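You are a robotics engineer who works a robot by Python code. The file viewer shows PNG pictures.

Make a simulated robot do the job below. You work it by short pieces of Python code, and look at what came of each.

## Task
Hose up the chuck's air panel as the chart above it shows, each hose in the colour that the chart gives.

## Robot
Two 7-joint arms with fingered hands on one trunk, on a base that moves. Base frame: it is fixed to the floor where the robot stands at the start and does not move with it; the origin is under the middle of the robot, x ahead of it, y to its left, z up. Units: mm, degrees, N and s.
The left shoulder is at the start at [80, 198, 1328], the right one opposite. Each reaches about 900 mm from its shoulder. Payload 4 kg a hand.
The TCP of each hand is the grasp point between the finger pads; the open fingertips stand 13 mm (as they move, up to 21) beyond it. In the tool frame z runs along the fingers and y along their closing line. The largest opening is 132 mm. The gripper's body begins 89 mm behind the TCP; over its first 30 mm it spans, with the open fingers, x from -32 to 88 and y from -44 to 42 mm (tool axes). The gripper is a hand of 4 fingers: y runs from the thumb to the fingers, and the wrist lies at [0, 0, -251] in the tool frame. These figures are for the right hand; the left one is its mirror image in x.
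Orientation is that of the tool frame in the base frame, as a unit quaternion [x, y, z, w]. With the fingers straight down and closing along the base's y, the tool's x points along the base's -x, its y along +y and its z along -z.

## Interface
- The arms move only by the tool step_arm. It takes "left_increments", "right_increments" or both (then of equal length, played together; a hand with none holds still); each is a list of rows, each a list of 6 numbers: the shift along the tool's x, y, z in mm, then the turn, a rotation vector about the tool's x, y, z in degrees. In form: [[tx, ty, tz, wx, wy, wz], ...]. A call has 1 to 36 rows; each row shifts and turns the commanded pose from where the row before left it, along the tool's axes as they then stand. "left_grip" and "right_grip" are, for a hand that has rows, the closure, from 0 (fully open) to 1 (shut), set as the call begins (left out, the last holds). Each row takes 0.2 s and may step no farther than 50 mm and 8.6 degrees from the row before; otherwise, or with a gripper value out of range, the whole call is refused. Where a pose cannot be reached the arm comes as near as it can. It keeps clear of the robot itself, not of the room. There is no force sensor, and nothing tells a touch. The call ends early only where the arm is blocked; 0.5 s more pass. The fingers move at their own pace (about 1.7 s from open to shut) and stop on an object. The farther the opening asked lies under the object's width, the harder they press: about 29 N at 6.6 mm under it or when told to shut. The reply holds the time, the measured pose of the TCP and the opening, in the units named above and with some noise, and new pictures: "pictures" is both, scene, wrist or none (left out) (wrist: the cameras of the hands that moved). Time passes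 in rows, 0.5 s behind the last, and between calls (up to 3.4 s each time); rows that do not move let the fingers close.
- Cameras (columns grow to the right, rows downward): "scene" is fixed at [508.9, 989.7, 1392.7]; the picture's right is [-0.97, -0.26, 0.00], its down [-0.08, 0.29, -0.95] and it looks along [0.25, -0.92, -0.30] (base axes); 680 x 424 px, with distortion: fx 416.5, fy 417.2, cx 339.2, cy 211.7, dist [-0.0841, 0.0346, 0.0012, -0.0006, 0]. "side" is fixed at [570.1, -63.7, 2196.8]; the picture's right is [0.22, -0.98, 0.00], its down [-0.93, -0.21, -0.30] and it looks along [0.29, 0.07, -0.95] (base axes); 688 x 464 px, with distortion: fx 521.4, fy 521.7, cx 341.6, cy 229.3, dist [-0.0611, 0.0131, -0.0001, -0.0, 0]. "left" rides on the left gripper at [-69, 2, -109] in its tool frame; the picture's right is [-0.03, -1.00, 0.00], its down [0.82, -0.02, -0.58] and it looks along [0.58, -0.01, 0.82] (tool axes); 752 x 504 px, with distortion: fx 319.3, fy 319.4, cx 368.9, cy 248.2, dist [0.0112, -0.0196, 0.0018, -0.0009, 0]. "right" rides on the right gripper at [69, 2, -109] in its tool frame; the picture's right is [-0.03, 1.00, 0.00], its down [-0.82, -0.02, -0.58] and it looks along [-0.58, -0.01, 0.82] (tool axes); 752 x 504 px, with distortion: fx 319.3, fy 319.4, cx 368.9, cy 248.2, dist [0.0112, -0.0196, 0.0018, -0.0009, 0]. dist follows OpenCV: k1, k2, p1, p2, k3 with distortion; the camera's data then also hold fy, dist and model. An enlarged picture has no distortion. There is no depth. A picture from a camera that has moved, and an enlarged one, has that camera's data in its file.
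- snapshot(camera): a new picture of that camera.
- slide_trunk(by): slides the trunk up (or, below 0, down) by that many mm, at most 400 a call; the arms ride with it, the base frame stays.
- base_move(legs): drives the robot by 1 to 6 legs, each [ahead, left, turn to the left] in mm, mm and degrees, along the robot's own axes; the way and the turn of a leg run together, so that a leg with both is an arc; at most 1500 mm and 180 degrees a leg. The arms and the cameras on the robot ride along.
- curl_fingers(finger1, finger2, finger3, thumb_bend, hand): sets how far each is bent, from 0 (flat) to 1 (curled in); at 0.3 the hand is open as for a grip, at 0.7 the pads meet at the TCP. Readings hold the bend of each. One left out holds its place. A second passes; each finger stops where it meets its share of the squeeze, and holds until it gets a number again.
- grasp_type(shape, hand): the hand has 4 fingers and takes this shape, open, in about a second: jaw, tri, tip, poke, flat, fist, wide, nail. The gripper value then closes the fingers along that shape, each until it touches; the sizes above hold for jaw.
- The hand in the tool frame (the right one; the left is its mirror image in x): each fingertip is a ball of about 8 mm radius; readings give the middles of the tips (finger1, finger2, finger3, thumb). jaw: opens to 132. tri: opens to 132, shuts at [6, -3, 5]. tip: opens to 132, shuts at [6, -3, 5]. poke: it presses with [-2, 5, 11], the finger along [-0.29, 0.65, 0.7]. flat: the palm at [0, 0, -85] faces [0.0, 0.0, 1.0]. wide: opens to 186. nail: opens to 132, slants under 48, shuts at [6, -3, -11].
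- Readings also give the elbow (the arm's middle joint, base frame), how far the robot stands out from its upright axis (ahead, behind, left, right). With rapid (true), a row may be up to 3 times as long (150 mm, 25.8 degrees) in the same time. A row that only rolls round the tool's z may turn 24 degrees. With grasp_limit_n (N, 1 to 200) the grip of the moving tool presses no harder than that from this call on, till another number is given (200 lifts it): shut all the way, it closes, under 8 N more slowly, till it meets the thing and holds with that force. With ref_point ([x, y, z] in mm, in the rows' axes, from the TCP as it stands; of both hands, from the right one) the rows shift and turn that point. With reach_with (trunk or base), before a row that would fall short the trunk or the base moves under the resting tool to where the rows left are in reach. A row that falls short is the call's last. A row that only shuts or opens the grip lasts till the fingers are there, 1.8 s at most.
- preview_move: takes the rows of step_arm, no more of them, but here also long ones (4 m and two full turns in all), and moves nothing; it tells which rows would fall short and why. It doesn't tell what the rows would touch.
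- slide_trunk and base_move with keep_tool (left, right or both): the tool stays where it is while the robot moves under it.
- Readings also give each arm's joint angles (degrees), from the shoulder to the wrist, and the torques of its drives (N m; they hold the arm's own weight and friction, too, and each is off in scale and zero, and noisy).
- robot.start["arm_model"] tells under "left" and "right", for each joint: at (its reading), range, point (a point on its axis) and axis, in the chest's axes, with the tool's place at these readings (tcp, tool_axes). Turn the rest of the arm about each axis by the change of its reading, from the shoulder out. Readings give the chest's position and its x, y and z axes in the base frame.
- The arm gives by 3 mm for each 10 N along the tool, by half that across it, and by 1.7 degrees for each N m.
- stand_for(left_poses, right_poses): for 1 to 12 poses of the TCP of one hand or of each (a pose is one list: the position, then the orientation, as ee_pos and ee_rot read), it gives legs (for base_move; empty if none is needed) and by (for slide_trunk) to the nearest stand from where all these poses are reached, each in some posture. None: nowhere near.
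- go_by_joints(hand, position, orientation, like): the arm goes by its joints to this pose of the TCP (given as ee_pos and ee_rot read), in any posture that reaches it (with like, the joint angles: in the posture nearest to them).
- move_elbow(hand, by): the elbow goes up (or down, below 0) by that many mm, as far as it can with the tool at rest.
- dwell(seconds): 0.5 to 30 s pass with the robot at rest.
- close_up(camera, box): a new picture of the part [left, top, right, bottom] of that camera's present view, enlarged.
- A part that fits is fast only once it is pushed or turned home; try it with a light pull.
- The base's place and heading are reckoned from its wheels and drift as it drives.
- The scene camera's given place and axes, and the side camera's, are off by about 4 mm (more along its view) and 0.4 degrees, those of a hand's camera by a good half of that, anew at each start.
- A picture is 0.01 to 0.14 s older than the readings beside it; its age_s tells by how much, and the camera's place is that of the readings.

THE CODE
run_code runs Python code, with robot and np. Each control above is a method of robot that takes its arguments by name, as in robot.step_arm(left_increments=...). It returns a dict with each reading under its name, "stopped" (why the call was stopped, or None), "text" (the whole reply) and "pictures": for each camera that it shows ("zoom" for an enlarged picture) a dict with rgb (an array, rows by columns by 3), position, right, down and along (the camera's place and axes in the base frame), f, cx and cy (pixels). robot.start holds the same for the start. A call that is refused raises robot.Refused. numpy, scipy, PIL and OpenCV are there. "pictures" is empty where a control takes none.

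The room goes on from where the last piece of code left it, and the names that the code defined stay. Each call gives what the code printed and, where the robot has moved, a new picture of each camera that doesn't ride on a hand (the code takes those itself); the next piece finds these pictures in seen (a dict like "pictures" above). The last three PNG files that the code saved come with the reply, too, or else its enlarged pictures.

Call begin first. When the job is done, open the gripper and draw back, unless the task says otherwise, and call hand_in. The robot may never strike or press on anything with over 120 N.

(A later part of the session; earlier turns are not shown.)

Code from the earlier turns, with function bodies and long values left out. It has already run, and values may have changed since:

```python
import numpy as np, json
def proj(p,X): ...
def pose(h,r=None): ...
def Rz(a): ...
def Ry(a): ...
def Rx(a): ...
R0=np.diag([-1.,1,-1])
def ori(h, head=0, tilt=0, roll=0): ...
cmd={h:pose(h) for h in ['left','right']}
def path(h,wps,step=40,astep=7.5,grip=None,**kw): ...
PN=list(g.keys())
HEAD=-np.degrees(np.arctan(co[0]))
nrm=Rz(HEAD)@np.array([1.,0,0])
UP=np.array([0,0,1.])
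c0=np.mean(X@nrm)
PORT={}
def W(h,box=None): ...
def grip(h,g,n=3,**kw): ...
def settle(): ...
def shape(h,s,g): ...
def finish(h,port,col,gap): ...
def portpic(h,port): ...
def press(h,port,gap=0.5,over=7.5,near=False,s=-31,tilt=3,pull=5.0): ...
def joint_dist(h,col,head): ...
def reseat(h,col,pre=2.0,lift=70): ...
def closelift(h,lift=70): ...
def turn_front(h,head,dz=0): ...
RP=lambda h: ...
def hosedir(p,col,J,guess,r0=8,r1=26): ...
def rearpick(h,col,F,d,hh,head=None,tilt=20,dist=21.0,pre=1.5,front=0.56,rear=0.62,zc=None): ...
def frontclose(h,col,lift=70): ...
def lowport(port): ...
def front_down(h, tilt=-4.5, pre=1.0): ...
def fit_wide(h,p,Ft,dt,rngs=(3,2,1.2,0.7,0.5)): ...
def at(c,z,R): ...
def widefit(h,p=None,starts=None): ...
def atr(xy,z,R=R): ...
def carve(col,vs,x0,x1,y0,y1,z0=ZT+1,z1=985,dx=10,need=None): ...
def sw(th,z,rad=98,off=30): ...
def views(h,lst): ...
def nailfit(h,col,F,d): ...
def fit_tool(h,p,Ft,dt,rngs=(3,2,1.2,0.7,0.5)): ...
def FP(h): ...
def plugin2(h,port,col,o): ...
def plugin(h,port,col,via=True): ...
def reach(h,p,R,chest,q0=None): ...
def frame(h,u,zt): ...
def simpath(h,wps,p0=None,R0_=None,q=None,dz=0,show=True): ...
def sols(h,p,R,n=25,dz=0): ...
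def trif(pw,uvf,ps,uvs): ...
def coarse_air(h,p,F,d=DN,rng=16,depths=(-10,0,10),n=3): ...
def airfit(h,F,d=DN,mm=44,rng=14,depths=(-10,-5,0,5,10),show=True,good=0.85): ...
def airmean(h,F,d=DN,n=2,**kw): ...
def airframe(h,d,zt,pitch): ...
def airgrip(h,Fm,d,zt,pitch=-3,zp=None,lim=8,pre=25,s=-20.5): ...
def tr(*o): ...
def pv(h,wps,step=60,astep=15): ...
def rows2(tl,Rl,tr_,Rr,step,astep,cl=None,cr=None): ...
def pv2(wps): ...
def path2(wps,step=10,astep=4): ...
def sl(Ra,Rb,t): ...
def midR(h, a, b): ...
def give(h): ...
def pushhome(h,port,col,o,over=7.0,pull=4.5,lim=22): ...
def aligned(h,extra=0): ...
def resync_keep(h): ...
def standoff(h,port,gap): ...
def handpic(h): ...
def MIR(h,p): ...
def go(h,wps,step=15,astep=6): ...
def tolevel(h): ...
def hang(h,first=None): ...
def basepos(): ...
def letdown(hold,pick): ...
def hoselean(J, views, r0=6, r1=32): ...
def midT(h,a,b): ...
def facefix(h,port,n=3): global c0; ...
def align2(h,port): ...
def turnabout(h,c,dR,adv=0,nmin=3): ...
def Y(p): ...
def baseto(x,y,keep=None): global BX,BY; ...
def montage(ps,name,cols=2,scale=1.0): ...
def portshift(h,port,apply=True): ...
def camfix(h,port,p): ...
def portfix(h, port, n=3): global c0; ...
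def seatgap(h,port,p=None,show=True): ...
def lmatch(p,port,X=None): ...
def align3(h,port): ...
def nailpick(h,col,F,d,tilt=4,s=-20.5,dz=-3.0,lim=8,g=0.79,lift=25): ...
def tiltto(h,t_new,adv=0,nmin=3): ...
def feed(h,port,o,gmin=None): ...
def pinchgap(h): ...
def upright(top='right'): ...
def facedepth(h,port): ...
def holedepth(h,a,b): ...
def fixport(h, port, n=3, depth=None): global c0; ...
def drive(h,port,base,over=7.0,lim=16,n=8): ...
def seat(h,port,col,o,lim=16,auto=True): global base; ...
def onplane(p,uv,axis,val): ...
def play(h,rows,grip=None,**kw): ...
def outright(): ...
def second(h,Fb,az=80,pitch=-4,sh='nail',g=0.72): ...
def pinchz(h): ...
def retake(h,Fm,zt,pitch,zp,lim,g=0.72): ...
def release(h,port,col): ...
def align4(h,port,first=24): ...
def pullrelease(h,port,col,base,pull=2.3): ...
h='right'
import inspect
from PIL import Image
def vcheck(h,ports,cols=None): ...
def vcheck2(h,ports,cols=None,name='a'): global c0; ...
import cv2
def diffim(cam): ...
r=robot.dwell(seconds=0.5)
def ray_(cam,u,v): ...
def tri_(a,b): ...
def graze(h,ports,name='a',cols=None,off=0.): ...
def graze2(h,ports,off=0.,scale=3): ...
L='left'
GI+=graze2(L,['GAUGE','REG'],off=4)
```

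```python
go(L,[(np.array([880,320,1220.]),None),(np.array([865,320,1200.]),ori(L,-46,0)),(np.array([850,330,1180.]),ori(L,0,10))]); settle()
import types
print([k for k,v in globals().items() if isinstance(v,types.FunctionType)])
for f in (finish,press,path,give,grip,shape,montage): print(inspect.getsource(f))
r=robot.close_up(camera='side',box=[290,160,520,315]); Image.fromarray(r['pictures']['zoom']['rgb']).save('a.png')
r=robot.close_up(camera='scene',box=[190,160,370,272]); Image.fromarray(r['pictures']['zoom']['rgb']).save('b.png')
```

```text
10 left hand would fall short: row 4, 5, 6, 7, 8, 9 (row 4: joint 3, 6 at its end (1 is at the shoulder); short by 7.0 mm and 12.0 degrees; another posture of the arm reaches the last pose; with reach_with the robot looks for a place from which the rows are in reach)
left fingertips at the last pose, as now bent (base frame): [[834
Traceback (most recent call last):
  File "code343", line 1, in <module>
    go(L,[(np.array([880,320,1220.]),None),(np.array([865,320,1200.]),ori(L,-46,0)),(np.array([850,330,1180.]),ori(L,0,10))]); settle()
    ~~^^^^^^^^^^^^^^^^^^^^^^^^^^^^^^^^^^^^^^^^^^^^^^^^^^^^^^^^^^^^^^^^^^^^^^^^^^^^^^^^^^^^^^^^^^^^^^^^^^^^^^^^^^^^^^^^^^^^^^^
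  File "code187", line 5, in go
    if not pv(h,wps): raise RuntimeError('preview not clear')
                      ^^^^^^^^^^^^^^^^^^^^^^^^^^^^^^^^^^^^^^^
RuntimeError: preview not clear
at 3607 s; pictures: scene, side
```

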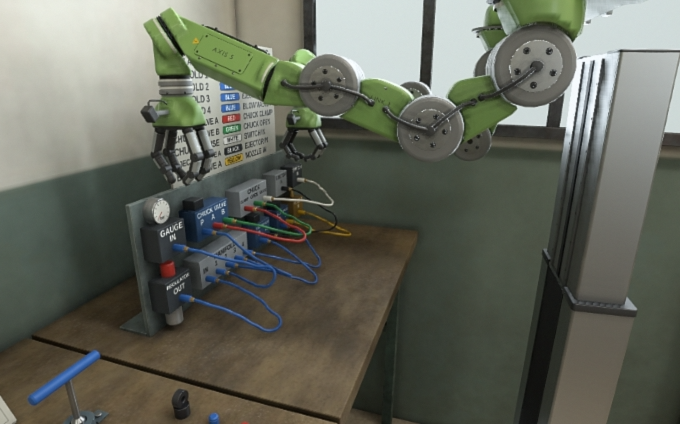

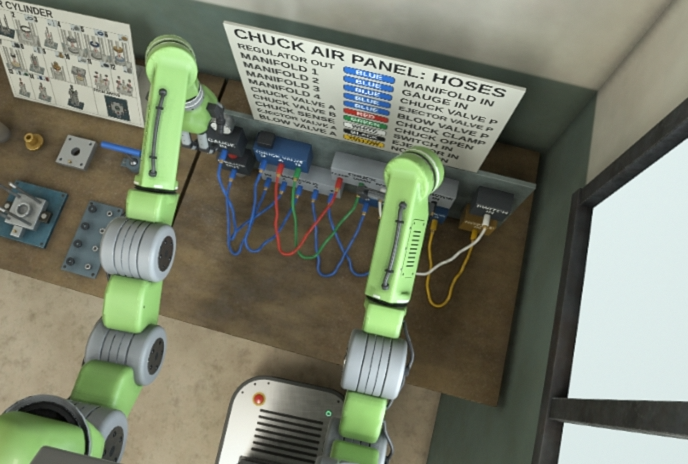

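```python
go(L,[(np.array([960,280,1215.]),None),(np.array([900,250,1180.]),None),(np.array([880,280,1180.]),ori(L,-46,0)),(np.array([880,300,1180.]),ori(L,0,0)),(np.array([860,330,1150.]),ori(L,0,10))]); settle()
import types
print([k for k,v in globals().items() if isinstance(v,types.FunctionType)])
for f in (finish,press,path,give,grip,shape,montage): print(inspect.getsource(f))
r=robot.close_up(camera='side',box=[290,160,520,315]); Image.fromarray(r['pictures']['zoom']['rgb']).save('a.png')
r=robot.close_up(camera='scene',box=[190,160,370,272]); Image.fromarray(r['pictures']['zoom']['rgb']).save('b.png')
```

```text
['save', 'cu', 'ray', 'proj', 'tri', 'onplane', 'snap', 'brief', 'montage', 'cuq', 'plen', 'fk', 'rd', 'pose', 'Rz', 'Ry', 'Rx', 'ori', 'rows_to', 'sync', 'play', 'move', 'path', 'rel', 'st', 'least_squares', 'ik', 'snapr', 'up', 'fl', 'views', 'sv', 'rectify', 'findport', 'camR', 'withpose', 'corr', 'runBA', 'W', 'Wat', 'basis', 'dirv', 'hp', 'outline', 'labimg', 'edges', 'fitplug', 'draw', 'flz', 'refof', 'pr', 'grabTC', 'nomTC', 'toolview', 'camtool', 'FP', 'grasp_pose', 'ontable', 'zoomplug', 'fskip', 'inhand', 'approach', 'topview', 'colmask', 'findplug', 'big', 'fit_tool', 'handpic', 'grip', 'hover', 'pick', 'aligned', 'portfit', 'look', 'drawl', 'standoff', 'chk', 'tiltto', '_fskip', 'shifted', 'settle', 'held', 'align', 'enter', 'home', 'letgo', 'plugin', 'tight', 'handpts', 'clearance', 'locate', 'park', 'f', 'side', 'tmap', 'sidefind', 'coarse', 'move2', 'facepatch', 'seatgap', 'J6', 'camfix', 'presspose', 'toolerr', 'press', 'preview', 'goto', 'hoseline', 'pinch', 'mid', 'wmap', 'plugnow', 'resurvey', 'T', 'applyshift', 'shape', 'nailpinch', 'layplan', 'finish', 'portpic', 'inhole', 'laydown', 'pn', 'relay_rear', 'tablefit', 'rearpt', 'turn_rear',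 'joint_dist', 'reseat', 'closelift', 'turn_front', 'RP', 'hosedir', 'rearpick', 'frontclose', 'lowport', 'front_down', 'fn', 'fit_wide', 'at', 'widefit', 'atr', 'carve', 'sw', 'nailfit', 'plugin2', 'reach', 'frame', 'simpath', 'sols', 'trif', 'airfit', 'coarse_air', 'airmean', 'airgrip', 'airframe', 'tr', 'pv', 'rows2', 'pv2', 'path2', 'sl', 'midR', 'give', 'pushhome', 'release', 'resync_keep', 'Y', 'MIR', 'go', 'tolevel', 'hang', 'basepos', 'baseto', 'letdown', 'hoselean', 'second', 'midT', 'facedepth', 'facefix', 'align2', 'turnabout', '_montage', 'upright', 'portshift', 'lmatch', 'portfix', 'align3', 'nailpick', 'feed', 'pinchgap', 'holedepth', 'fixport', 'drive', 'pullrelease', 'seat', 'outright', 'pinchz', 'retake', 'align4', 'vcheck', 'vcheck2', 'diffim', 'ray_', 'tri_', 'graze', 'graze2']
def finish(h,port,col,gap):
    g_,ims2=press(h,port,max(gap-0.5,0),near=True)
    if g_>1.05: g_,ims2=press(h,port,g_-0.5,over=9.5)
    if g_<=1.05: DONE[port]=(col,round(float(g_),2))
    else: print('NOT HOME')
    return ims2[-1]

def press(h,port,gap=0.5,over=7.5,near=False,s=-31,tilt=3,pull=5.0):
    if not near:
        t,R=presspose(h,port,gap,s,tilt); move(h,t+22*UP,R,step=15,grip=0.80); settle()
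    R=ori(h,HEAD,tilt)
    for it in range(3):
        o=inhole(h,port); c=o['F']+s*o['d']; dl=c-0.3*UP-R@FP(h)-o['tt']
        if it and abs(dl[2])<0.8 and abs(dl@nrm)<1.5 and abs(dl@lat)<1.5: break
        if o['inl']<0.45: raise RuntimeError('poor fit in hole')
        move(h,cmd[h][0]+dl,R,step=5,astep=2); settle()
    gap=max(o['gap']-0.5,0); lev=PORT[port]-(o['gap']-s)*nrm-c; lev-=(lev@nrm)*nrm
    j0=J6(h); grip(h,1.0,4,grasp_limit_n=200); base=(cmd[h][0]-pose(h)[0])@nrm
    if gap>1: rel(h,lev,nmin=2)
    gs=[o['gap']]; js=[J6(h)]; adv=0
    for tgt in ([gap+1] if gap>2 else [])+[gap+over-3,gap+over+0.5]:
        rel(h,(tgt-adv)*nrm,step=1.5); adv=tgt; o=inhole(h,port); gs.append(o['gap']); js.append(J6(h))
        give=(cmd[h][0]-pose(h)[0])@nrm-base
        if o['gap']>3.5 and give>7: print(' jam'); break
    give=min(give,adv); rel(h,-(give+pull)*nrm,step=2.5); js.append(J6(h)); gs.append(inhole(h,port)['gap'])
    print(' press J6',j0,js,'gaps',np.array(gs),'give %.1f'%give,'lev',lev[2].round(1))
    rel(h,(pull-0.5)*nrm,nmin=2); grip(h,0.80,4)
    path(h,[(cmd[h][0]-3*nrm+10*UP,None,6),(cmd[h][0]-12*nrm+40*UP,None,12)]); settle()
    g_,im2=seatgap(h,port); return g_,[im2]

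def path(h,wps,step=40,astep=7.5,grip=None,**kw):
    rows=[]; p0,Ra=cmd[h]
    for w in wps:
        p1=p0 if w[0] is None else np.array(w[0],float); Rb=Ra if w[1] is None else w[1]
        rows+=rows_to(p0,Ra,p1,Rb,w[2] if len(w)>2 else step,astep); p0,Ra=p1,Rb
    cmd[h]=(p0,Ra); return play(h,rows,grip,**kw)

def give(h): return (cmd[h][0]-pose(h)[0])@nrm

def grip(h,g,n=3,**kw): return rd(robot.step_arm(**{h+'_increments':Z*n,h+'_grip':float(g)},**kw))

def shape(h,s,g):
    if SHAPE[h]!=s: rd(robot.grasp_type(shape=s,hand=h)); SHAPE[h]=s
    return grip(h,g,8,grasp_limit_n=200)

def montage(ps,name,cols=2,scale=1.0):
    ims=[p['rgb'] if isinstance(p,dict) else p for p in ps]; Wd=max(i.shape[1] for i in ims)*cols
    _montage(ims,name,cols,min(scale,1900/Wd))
at 3614 s; pictures: scene, side, a.png, b.png
```

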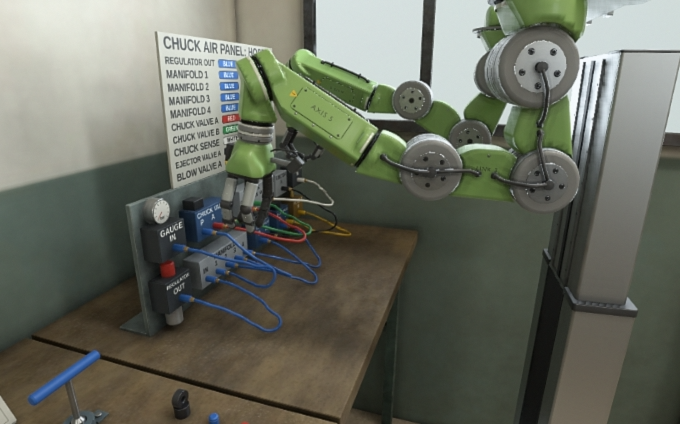

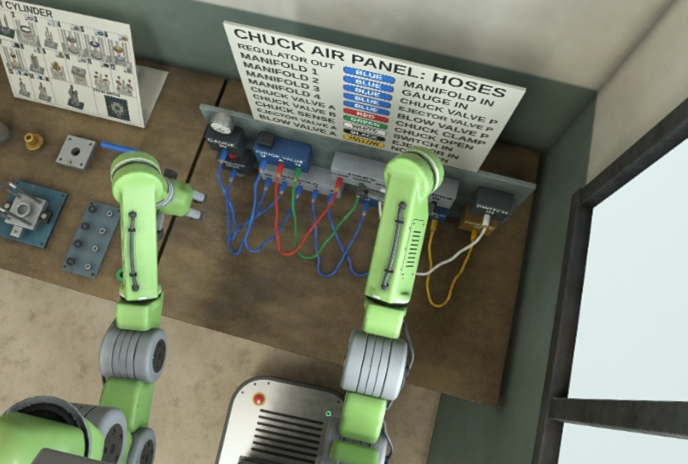

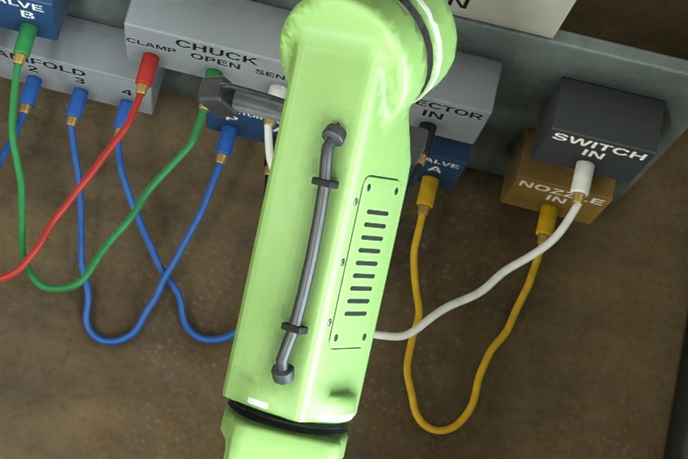

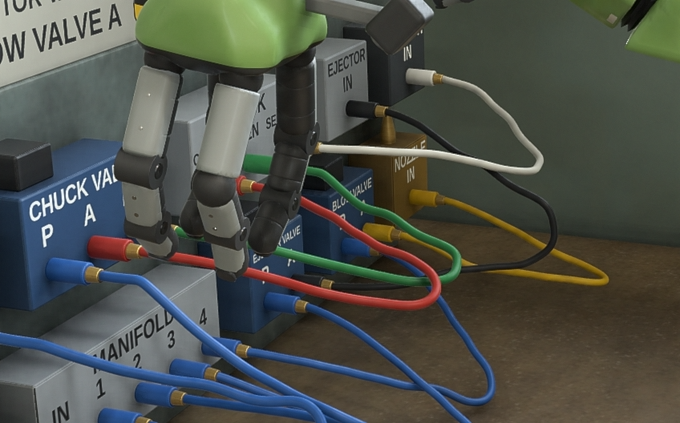

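```python
h='right'
go(h,[(np.array([890,-130,1170.]),ori(h,-46,0)),(np.array([870,-130,1160.]),ori(h,0,0))]); settle()
grip(h,0.0,4,grasp_limit_n=200)
VW=[]
for p_,R_ in (([860,-30,1150.],ori(h,0,-5)),([860,-140,1150.],ori(h,0,-5)),([860,-260,1150.],ori(h,0,-5))):
    go(h,[(np.array(p_),R_)]); settle(); VW.append(W(h))
montage([v['rgb'][::-1,::-1] for v in VW],'a',cols=2)
```

```text
at 3628 s; pictures: scene, side, a.png
```

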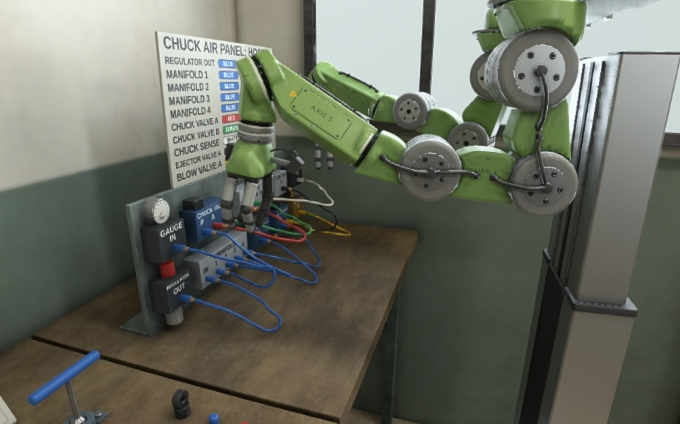

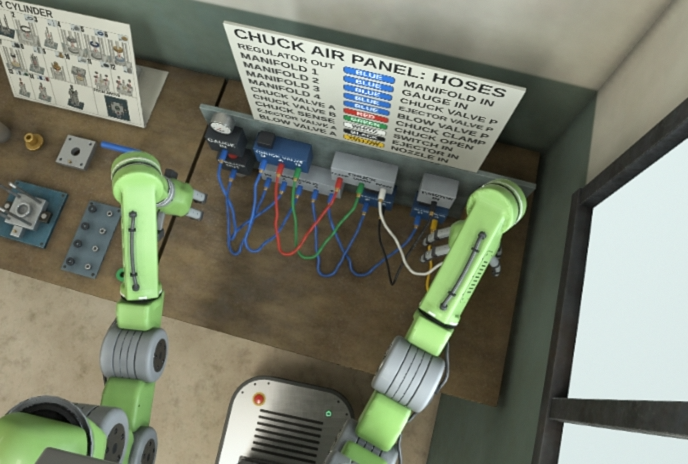

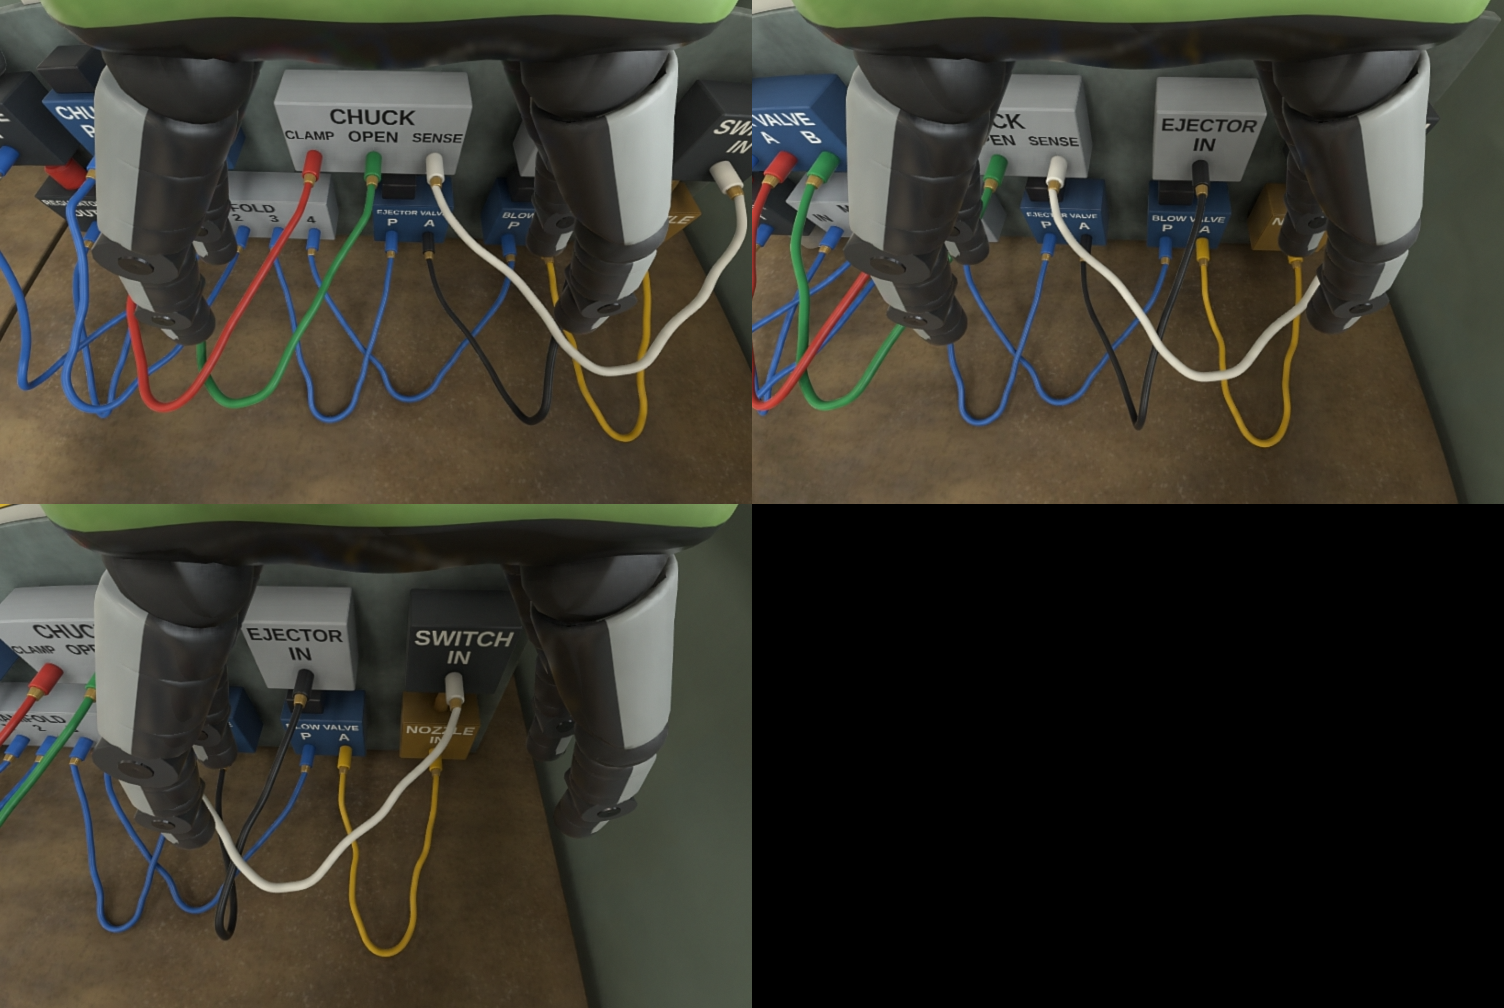

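```python
PK={'white':[[(436,185),(440,205),(456,230),(490,257),(520,283),(545,318),(570,350),(595,369),(618,372),(645,360),(672,325),(700,300),(714,275),(736,250),(740,215)],[(1055,190),(1056,215),(1075,245),(1110,275),(1135,305),(1160,345),(1185,370),(1210,378),(1240,366),(1265,335),(1295,308),(1318,285)],[(208,800),(225,840),(250,875),(278,888),(310,880),(345,843),(378,818),(400,785),(430,760),(450,735),(456,710)]],
'black':[[(429,256),(430,280),(450,315),(475,352),(500,388),(520,415),(535,421),(548,400),(551,370),(554,345)],[(1085,262),(1086,290),(1100,330),(1118,370),(1130,410),(1138,427),(1146,400),(1155,350),(1168,315),(1185,275),(1197,230),(1202,195)],[(222,772),(220,800),(224,860),(220,920),(226,937),(233,920),(233,880),(245,840),(268,795),(288,745),(298,708)]],
'green':[[(371,183),(368,205),(350,235),(335,262),(330,282),(310,320),(290,355),(268,393),(240,404),(218,398),(205,370),(202,345)],[(990,195),(985,215),(900,330),(875,365),(850,398),(825,407),(805,390),(802,330),(805,290),(798,240),(800,205)],[(85,718),(45,772),(0,822)]],
'red':[[(310,183),(307,205),(285,232),(274,258),(250,305),(222,350),(200,385),(175,405),(158,407),(143,390),(138,350),(131,320)],[(865,277),(830,325),(795,370),(772,402),(757,408),(757,200)],[(30,700),(0,738)]],
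'yellow':[[(551,262),(553,290),(560,320),(580,375),(590,402),(610,430),(628,438),(642,420),(643,385),(646,330),(646,290)],[(1203,265),(1205,295),(1218,330),(1224,380),(1238,420),(1265,443),(1286,420),(1288,380),(1296,340),(1297,290),(1297,268)],[(344,775),(344,805),(352,840),(353,885),(360,925),(385,953),(410,935),(415,890),(420,865),(430,840),(436,775)]],
'b3':[[(278,245),(288,290),(300,335),(310,375),(312,405),(330,419),(350,405),(363,370),(370,345),(385,305),(391,260)],[(950,345),(960,380),(963,408),(980,422),(1000,410),(1012,370),(1020,345),(1038,305),(1046,262)],[(76,765),(85,810),(95,860),(100,900),(103,922),(116,929),(135,912),(150,875),(162,838)]],
'b4':[[(314,257),(320,285),(345,325),(378,367),(390,390),(408,399),(430,390),(450,360),(478,332),(503,295),(509,262)],[(968,270),(975,295),(1000,330),(1028,370),(1040,393),(1060,402),(1085,392),(1105,360),(1130,335),(1158,295),(1164,265)],[(108,775),(115,810),(140,845),(168,875),(175,898),(192,910),(215,900),(250,858),(275,832),(298,800),(305,772)]]}
ENDS_={'white':('SENSE','SW',(850,-200,1040)),'black':('EVA','EJ',(820,-150,980)),'green':('OPEN','CVB',(835,70,1020)),'red':('CLAMP','CVA',(835,110,1030)),'yellow':('BVA','NOZ',(790,-270,915)),'b3':('M3','EVP',(810,20,900)),'b4':('M4','BVP',(830,-60,900))}
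from scipy.optimize import least_squares as lsq_
from scipy.interpolate import CubicSpline
def pxy(q): return PORT[q]+min(0,(PORT[q][1]-10)*0.02)*nrm
HOSE={}
for k,(a,b,ap) in ENDS_.items():
    A_=pxy(a)-35*nrm; B_=pxy(b)-35*nrm; ap=np.array(ap,float)
    N_=17; t_=np.linspace(0,1,N_); s_=np.sin(np.pi*t_)[:,None]
    X0=A_+(B_-A_)*(0.5-0.5*np.cos(np.pi*t_))[:,None]+s_*(ap-(A_+B_)/2)
    obs=[np.array([[751-(u-(752 if i==1 else 0)),503-(v-(504 if i==2 else 0))] for u,v in PK[k][i]],float) for i in range(3)]
    def res(x):
        X=np.vstack([A_,x.reshape(-1,3),B_]); C=CubicSpline(t_,X)(np.linspace(0,1,65)); out=[]
        for i in range(3):
            U=proj(VW[i],C); a0=U[:-1]; d=U[1:]-a0; w=obs[i][:,None]-a0[None]; tt=np.clip((w*d).sum(2)/(d*d).sum(1),0,1); out.append(np.sqrt(((w-tt[...,None]*d)**2).sum(2).min(1)+0.3))
        L_=np.linalg.norm(np.diff(X,axis=0),axis=1); out.append((L_-L_.mean())*0.5); out.append((np.diff(X,2,axis=0)*[0.25,0.25,0.5]).ravel())
        out.append((X[1]-X[0]+L_.mean()*nrm)*0.3); out.append((X[-2]-X[-1]+L_.mean()*nrm)*0.3)
        return np.concatenate(out)
    s=lsq_(res,X0[1:-1].ravel(),loss='soft_l1',f_scale=3,max_nfev=60); X=np.vstack([A_,s.x.reshape(-1,3),B_]); HOSE[k]=CubicSpline(t_,X)(np.linspace(0,1,65))
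    print(k,'len %.0f'%np.linalg.norm(np.diff(X,axis=0),axis=1).sum(),'cost %.0f'%s.cost,np.round(X[::2]).astype(int).tolist())
pz=robot.close_up(camera='scene',box=[190,160,370,272])['pictures']['zoom']
ims=[]
for p in VW+[pz]:
    im=p['rgb'].copy()
    for k in HOSE:
        for u,v in proj(p,HOSE[k]): cv2.circle(im,(int(u),int(v)),2,(255,0,255),-1)
    ims.append(im if p is pz else im[::-1,::-1])
montage(ims,'a',cols=2)
```

```text
white len 378 cost 74 [[976, -78, 1071], [934, -97, 1061], [902, -133, 1051], [862, -157, 1039], [838, -193, 1034], [860, -231, 1043], [887, -267, 1056], [919, -300, 1066], [959, -323, 1071]]
black len 373 cost 73 [[976, -86, 956], [929, -96, 952], [884, -112, 959], [844, -129, 974], [810, -146, 996], [843, -154, 1022], [883, -168, 1042], [924, -188, 1058], [968, -198, 1071]]
green len 377 cost 58 [[980, -26, 1071], [941, -7, 1055], [896, 10, 1051], [852, 31, 1049], [824, 62, 1042], [853, 92, 1041], [899, 106, 1047], [942, 121, 1060], [988, 127, 1071]]
red len 382 cost 42 [[983, 26, 1071], [938, 39, 1068], [891, 54, 1065], [848, 75, 1058], [822, 107, 1046], [853, 138, 1039], [896, 157, 1045], [942, 167, 1059], [990, 169, 1071]]
yellow len 376 cost 70 [[966, -220, 956], [923, -224, 936], [876, -233, 924], [829, -237, 916], [796, -265, 912], [827, -293, 916], [872, -302, 927], [915, -316, 941], [959, -323, 956]]
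b3 len 411 cost 143 [[986, 90, 956], [941, 69, 933], [892, 57, 910], [842, 45, 894], [804, 23, 894], [840, -2, 901], [887, -16, 917], [931, -36, 938], [979, -44, 956]]
b4 len 389 cost 73 [[984, 48, 956], [941, 30, 939], [906, 3, 918], [873, -26, 898], [841, -57, 894], [861, -96, 904], [895, -128, 920], [929, -161, 938], [969, -179, 956]]
at 3628 s; pictures: a.png
```

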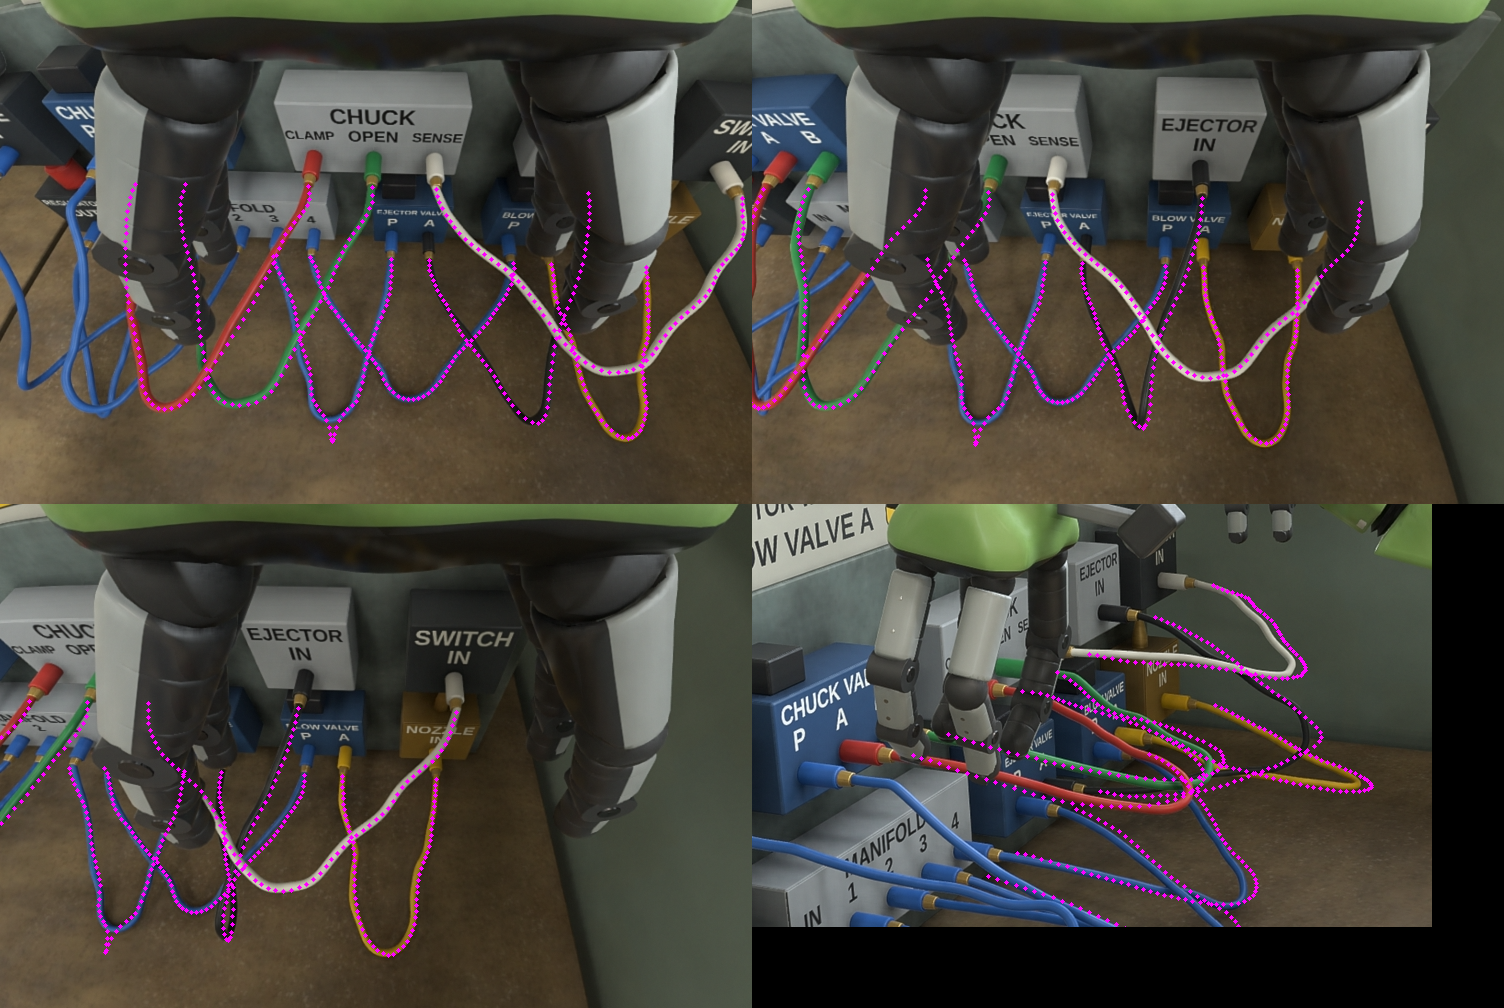

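```python
def segd(Pn,a,b):
    a=np.array(a,float); b=np.array(b,float); d=b-a; t=np.clip((Pn-a)@d/(d@d),0,1); return np.linalg.norm(Pn-a-t[:,None]*d,axis=1)
def boxd(Pn,lo,hi,r=0):
    lo=np.array(lo,float)+r; hi=np.array(hi,float)-r; q=np.maximum(lo-Pn,Pn-hi); return np.linalg.norm(np.maximum(q,0),axis=1)+np.minimum(q.max(1),0)-r
def handd(Pn,w=20,tips=True):
    # points in the right hand's tool frame -> distance to its parts
    D={}
    f=[]
    for sx in(18,-18):
        for sy in(1,-1):
            f+=[segd(Pn,(sx,sy*35,-85),(sx,sy*(39+w*.2),-42))-12,segd(Pn,(sx,sy*(39+w*.2),-42),(sx,sy*(25+w*.35),-12))-11]
            if tips: f+=[segd(Pn,(sx,sy*(25+w*.35),-12),(sx,sy*(8+w/2),5))-8.5]
    D['fing']=np.min(f,0); D['palm']=np.minimum(boxd(Pn,(-35,-45,-140),(35,45,-85),10),boxd(Pn,(-49,-8,-136),(-30,8,-103),3))
    D['cam']=np.minimum(boxd(Pn,(58,-20,-130),(90,22,-94),4),boxd(Pn,(30,-10,-135),(70,10,-110),2))
    D['wrist']=np.minimum(segd(Pn,(0,0,-150),(0,0,-215))-38,segd(Pn,(0,0,-245),(0,0,-255))-60)
    return D
def obst(port):
    O={k:(v,2.5) for k,v in HOSE.items()}
    for q in PN:
        if q!=port: O['p'+q]=(pxy(q)-np.linspace(2,32,7)[:,None]*nrm,6.5)
    return O
def ori2(tilt,roll,yaw=0): return Rz(HEAD)@Rx(roll)@Ry(-tilt)@R0 if yaw==0 else Rz(HEAD+yaw)@Rx(roll)@Ry(-tilt)@R0
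OWN={'EVA':('black',0),'BVA':('yellow',0),'M3':('b3',0),'M4':('b4',0),'EVP':('b3',1),'BVP':('b4',1)}
def clr(port,t,R,w=20,show=False):
    best=[]
    for k,(Pn,r) in obst(port).items():
        if k==OWN[port][0]: Pn=Pn[9:] if OWN[port][1]==0 else Pn[:-9]
        for part,d in handd((Pn-t)@R,w).items(): best.append((round(float(d.min()-r),1),k,part))
    best.sort(); return best[:4] if show else best[0][0]
for port in ('EVA','BVA','M4','M3','EVP'):
    out=[]
    for tilt in range(0,61,10):
        for roll in range(-60,61,10):
          for yaw in(-10,0,10):
            R=ori2(tilt,roll,yaw); t=pxy(port)-31*nrm-R@np.array([-18,0,5.])
            out.append((clr(port,t,R),tilt,roll,yaw))
    out.sort(reverse=True)
    print(port)
    for c,tilt,roll,yaw in out[:6]:
        R=ori2(tilt,roll,yaw); t=pxy(port)-31*nrm-R@np.array([-18,0,5.]); print('  ',tilt,roll,yaw,clr(port,t,R,show=True)[:3],'wrist',np.round(t-251*R[:,2]))
```

```text
EVA
   50 -10 10 [(1.5, 'b3', 'fing'), (4.0, 'black', 'cam'), (4.8, 'pEVP', 'fing')] wrist [ 770.  -86. 1104.]
   60 -20 10 [(-1.4, 'b3', 'fing'), (-0.1, 'black', 'palm'), (6.1, 'pEVP', 'fing')] wrist [ 746.  -77. 1061.]
   60 -60 10 [(-1.5, 'b3', 'fing'), (1.9, 'black', 'cam'), (11.3, 'black', 'palm')] wrist [ 739.  -18. 1012.]
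   50 -20 10 [(-1.6, 'b3', 'fing'), (4.0, 'pEVP', 'fing'), (4.5, 'black', 'cam')] wrist [ 767.  -61. 1098.]
   40 -10 0 [(-2.1, 'pEVP', 'fing'), (-1.7, 'b3', 'fing'), (2.1, 'white', 'palm')] wrist [ 803.  -45. 1138.]
   40 -20 10 [(-2.2, 'b3', 'fing'), (1.9, 'pEVP', 'fing'), (3.1, 'white', 'palm')] wrist [ 795.  -46. 1129.]
BVA
   50 50 10 [(6.5, 'b4', 'fing'), (7.5, 'white', 'palm'), (8.7, 'yellow', 'fing')] wrist [ 779. -361. 1053.]
   50 60 10 [(6.2, 'yellow', 'fing'), (8.1, 'b4', 'fing'), (9.9, 'yellow', 'palm')] wrist [ 781. -376. 1031.]
   40 60 10 [(6.1, 'yellow', 'fing'), (9.1, 'yellow', 'palm'), (14.2, 'b4', 'fing')] wrist [ 814. -402. 1048.]
   20 60 0 [(4.3, 'white', 'palm'), (4.3, 'yellow', 'fing'), (11.2, 'yellow', 'palm')] wrist [ 856. -418. 1073.]
   30 60 10 [(3.6, 'yellow', 'fing'), (7.9, 'yellow', 'palm'), (10.1, 'white', 'palm')] wrist [ 851. -421. 1062.]
   60 60 10 [(2.4, 'b4', 'fing'), (5.1, 'yellow', 'fing'), (8.9, 'yellow', 'cam')] wrist [ 754. -346. 1012.]
M4
   60 -60 -10 [(1.7, 'b3', 'fing'), (7.6, 'red', 'wrist'), (12.4, 'pM3', 'fing')] wrist [ 785.  194. 1012.]
   40 50 10 [(0.7, 'white', 'wrist'), (1.0, 'green', 'palm'), (1.1, 'b4', 'fing')] wrist [ 829. -115. 1074.]
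   50 -60 -10 [(-1.5, 'red', 'wrist'), (0.3, 'b3', 'fing'), (9.1, 'pM3', 'fing')] wrist [ 814.  221. 1031.]
   50 60 -10 [(-3.9, 'b3', 'fing'), (2.1, 'b4', 'fing'), (2.1, 'pM3', 'fing')] wrist [ 757.  -34. 1031.]
   60 -50 -10 [(-4.0, 'red', 'wrist'), (-1.8, 'b3', 'fing'), (2.9, 'green', 'palm')] wrist [ 782.  183. 1028.]
   40 60 -10 [(-4.3, 'b4', 'fing'), (0.9, 'b3', 'fing'), (6.1, 'green', 'palm')] wrist [ 779.  -69. 1048.]
M3
   60 -60 -10 [(8.4, 'b4', 'fing'), (8.9, 'red', 'palm'), (9.9, 'pM4', 'fing')] wrist [ 787.  236. 1012.]
   50 -60 -10 [(7.1, 'red', 'palm'), (9.1, 'pM2', 'fing'), (14.3, 'b4', 'fing')] wrist [ 816.  263. 1031.]
   40 -60 -10 [(5.6, 'pM2', 'fing'), (7.1, 'red', 'palm'), (15.6, 'pM1', 'fing')] wrist [ 852.  285. 1048.]
   60 -50 0 [(2.5, 'red', 'wrist'), (2.8, 'b4', 'fing'), (4.2, 'pM4', 'fing')] wrist [ 764.  187. 1028.]
   60 -60 0 [(2.5, 'b4', 'fing'), (3.0, 'pM4', 'fing'), (7.1, 'red', 'palm')] wrist [ 764.  198. 1012.]
   30 -60 -10 [(2.5, 'pM2', 'fing'), (3.9, 'pM1', 'fing'), (7.1, 'red', 'palm')] wrist [ 891.  301. 1062.]
EVP
   60 60 -10 [(7.0, 'black', 'palm'), (7.9, 'b3', 'fing'), (10.9, 'black', 'fing')] wrist [ 736.  -88. 1012.]
   60 50 -10 [(5.0, 'black', 'fing'), (8.8, 'black', 'palm'), (10.1, 'b3', 'fing')] wrist [ 738.  -77. 1028.]
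   60 0 -10 [(3.4, 'black', 'fing'), (5.1, 'b4', 'fing'), (6.5, 'pEVA', 'fing')] wrist [ 758.    7. 1068.]
   50 0 0 [(0.7, 'black', 'fing'), (1.1, 'pEVA', 'fing'), (5.1, 'green', 'palm')] wrist [ 775.  -34. 1107.]
   60 0 0 [(0.2, 'black', 'fing'), (0.9, 'pEVA', 'fing'), (10.2, 'b4', 'fing')] wrist [ 752.  -33. 1068.]
   60 10 -10 [(-0.0, 'black', 'fing'), (4.7, 'pEVA', 'fing'), (7.7, 'b3', 'cam')] wrist [ 753.  -12. 1067.]
at 3628 s; pictures: none, as the robot has not moved
```

```python
FPj=np.array([-18,0,5.])
def ptarget(port,R,s=-31): return pxy(port)+s*nrm-R@FPj
def pathclr(port,R,d,L_=200,w=18):
    t=ptarget(port,R); return [clr(port,t+k*d,R,w) for k in np.arange(0,L_+1,20)]
for port,cands in (('EVA',[(ti,ro,ya) for ti in(40,45,50,55) for ro in(-15,-10,-5,0) for ya in(0,5,10)]),('BVA',[(ti,ro,ya) for ti in(40,45,50,55) for ro in(40,45,50,55) for ya in(0,5,10)])):
    out=[]
    for c in cands:
        R=ori2(*c); c0_=clr(port,ptarget(port,R),R,18)
        if c0_<-1: continue
        for a in(-15,0,15,30):
            for b in (-10,0,10):
                d=R@(Ry(a)@Rx(b)@np.array([0,0,-1.])); pc=pathclr(port,R,d); out.append((min(pc),min(pc[2:]),c,a,b,np.round(d,2),pc))
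    out.sort(key=lambda x:-(x[0]+0.3*min(x[1],10)))
    print(port)
    for x in out[:7]: print(x)
    R=ori2(*out[0][2]); print(clr(port,ptarget(port,R),R,18,True))
```

```text
EVA
(2.1, 2.7, (50, -5, 5), 15, 10, array([-0.57,  0.22,  0.79]), [2.1, 6.5, 2.7, 3.6, 4.0, 7.9, 17.6, 28.9, 36.5, 43.8, 54.6])
(2.0, 2.2, (50, -10, 10), 15, 10, array([-0.6 ,  0.24,  0.76]), [2.0, 6.0, 4.3, 2.2, 3.7, 9.2, 19.4, 26.7, 35.4, 45.4, 54.1])
(1.9, 2.2, (55, -10, 10), 15, 10, array([-0.67,  0.22,  0.71]), [1.9, 9.1, 2.2, 8.8, 9.2, 15.4, 24.3, 30.3, 36.8, 46.8, 55.5])
(1.9, 1.9, (55, -5, 10), 15, 10, array([-0.66,  0.16,  0.74]), [3.9, 7.3, 1.9, 5.3, 3.4, 10.1, 18.0, 32.7, 47.5, 58.6, 66.3])
(1.7, 1.7, (55, -10, 10), 0, 0, array([-0.83, -0.  ,  0.56]), [1.9, 9.6, 2.3, 1.7, 5.5, 3.1, 7.2, 13.6, 21.8, 35.6, 47.5])
(0.2, 4.7, (50, -15, 10), 15, 10, array([-0.61,  0.3 ,  0.73]), [0.2, 9.5, 4.7, 5.6, 9.3, 13.5, 14.6, 16.3, 23.6, 35.2, 42.1])
(0.6, 3.3, (50, -10, 5), 15, 10, array([-0.58,  0.29,  0.76]), [0.6, 5.4, 3.3, 6.4, 8.9, 10.4, 13.6, 17.7, 27.5, 32.7, 42.4])
[(2.1, 'b3', 'fing'), (3.3, 'pEVP', 'fing'), (8.2, 'white', 'palm'), (14.0, 'black', 'cam')]
BVA
(4.6, 4.6, (55, 45, 10), 15, -10, array([-0.55, -0.73,  0.41]), [4.9, 6.7, 8.2, 4.8, 4.6, 10.9, 19.4, 29.7, 43.8, 56.0, 70.9])
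(4.2, 4.6, (55, 55, 10), 15, 0, array([-0.56, -0.7 ,  0.44]), [4.3, 4.2, 5.7, 6.5, 4.6, 11.3, 17.6, 29.2, 40.7, 53.8, 69.4])
(3.7, 5.5, (50, 50, 5), 15, -10, array([-0.54, -0.75,  0.39]), [3.7, 5.1, 7.3, 5.5, 5.8, 12.7, 22.2, 31.5, 44.5, 58.4, 73.2])
(2.8, 2.8, (45, 50, 10), 15, -10, array([-0.39, -0.82,  0.42]), [5.1, 7.2, 2.8, 4.1, 6.0, 9.4, 16.0, 23.1, 35.8, 50.9, 65.9])
(2.7, 2.7, (50, 55, 10), 15, 0, array([-0.48, -0.74,  0.47]), [6.9, 5.2, 5.1, 6.3, 2.7, 8.9, 13.5, 22.4, 33.8, 47.1, 63.1])
(2.3, 3.2, (40, 50, 10), 0, -10, array([-0.54, -0.76,  0.35]), [2.3, 4.7, 3.2, 5.6, 8.3, 16.4, 26.0, 35.4, 48.2, 63.7, 78.2])
(2.5, 2.5, (40, 55, 10), 0, 0, array([-0.56, -0.7 ,  0.44]), [7.2, 3.1, 4.3, 5.2, 2.5, 9.9, 16.8, 27.6, 40.7, 53.8, 69.4])
[(4.9, 'b4', 'fing'), (5.0, 'yellow', 'cam'), (5.7, 'white', 'palm'), (9.6, 'yellow', 'fing')]
at 3628 s; pictures: none, as the robot has not moved
```

```python
shape(h,'jaw',0.86)
RE=ori2(50,-5,5); dE=np.array([-0.57,0.22,0.79]); dE/=np.linalg.norm(dE); tE=ptarget('EVA',RE)
wps=[(np.array([860,-120,1160.]),ori(h,0,10)),(tE+260*dE,RE),(tE+110*dE,None)]
print(tE,tE+260*dE,pv(h,wps+[(tE+8*nrm,None)]))
# clearance of the way there
p0_,Ra=cmd[h]
from scipy.spatial.transform import Rotation as Rot_, Slerp as Sl_
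def wayclr(port,p0_,Ra,wps,w=18):
    out=[]
    for p1,Rb in wps:
        Rb=Ra if Rb is None else Rb; s=Sl_([0,1],Rot_.from_matrix([Ra,Rb]))
        out.append(min(clr(port,p0_+(p1-p0_)*u,s(u).as_matrix(),w) for u in np.linspace(0,1,9))); p0_,Ra=p1,Rb
    return out
print(wayclr('EVA',p0_,Ra,wps))
```

```text
[964.27 -87.62 945.32] [ 815.87  -30.35 1150.98] True
[74.7, 94.0, 11.0]
at 3633 s; pictures: scene, side
```

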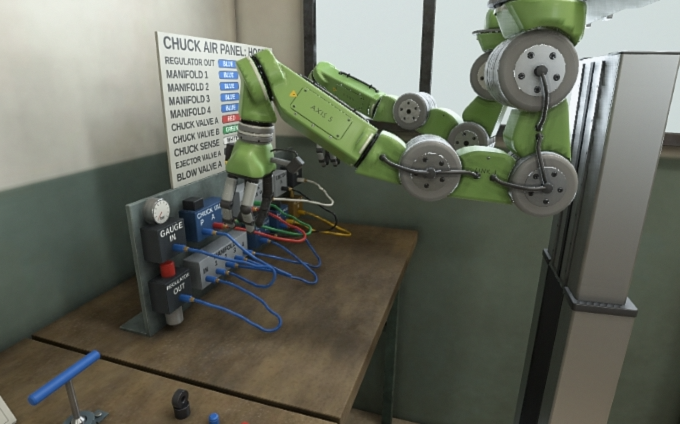

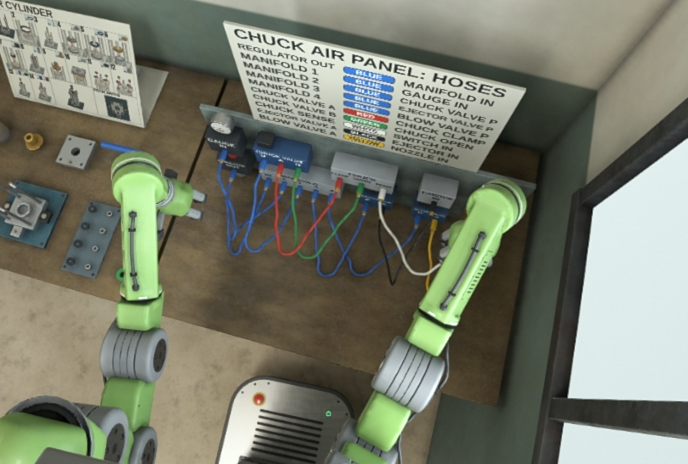

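```python
wps=[(np.array([860,-120,1160.]),ori(h,0,10)),(tE+220*dE,RE),(tE+130*dE,None)]
print(wayclr('EVA',*cmd[h],wps))
r=go(h,wps); settle(); print(r['stopped'],r['right_elbow'],r['right_joint angles'],r['right_width'],outright())
def look2():
    a=W(h)['rgb'][::-1,::-1]; b=robot.close_up(camera='scene',box=[210,150,390,262])['pictures']['zoom']['rgb']
    montage([a,b],'a',cols=2)
look2()
```

```text
[74.7, 67.2, 24.5]
None [404.9, -106.6, 1116.5] [-10.5, -30.9, 51.7, 93.6, 11.0, -76.9, -62.3] 17.4 -187.4
at 3638 s; pictures: scene, side, a.png
```

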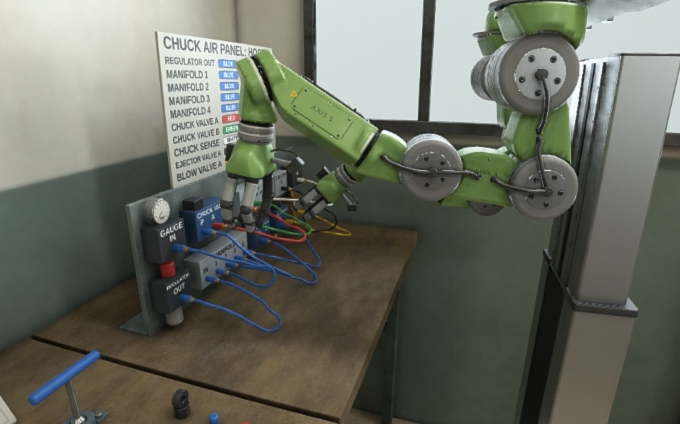

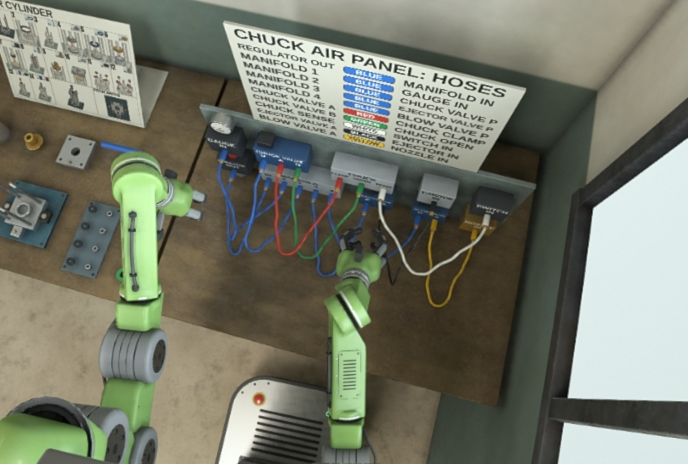

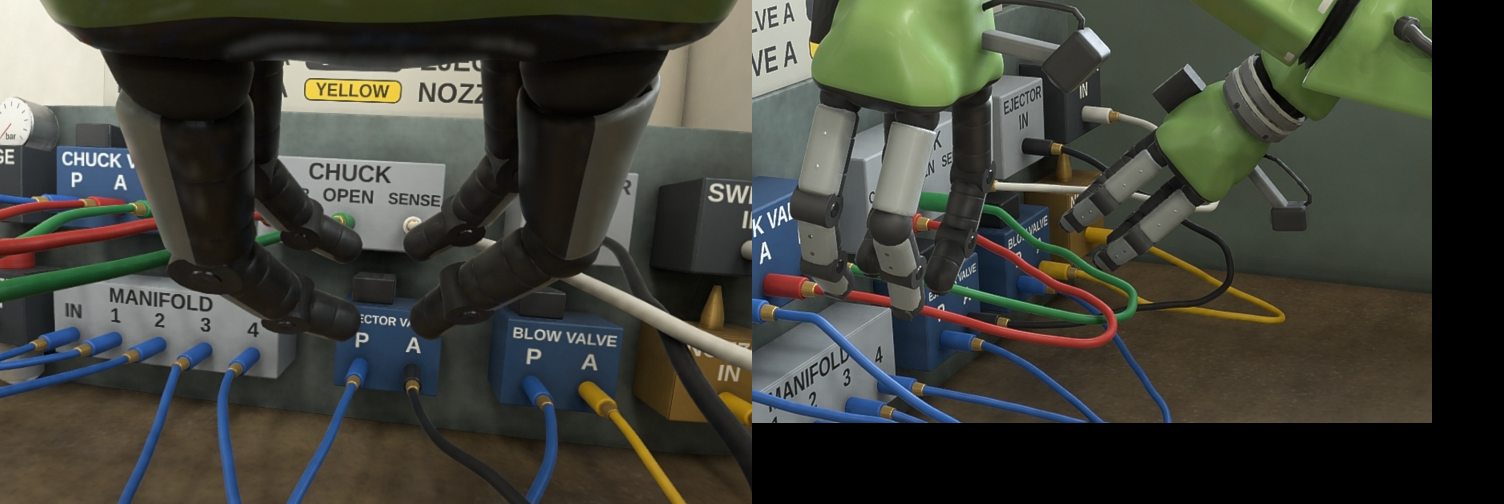

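```python
def measport(h,q):
    global c0
    X0=PORT[q].copy(); c00=c0; ms=[]
    for it in range(2):
        k,m=facedepth(h,q); ms.append(round(float(m),2))
        if m>0.85:
            k=float(np.clip(k,-8,8)); X=PORT[q]; p0=portpic(h,q); p,mm=camfix(h,q,p0); v=X+22*UP-p['position']; v=v/(v@nrm)
            PORT[q]=X+(p0['position']-p['position'])+k*v; c0=c0+k
    X=PORT[q].copy(); PORT[q]=X0; c0=c00; print(q,X,'vs',pxy(q),ms); return X
XE=measport(h,'EVA'); measport(h,'EVP')
r=go(h,[(tE+60*dE,None)],step=10); settle(); print(r['stopped'],cmd[h][0]-pose(h)[0])
XE2=measport(h,'EVA')
look2()
```

```text
EVA [1012.54  -87.71  955.85] vs [1010.58  -87.61  955.85] [0.79, 0.79]
EVP [1014.58  -45.76  955.85] vs [1013.46  -45.7   955.85] [0.78, 0.78]
None [ 1.02  2.   -1.52]
EVA [1010.26  -86.85  955.98] vs [1010.58  -87.61  955.85] [0.98, 0.98]
at 3640 s; pictures: scene, side, a.png
```

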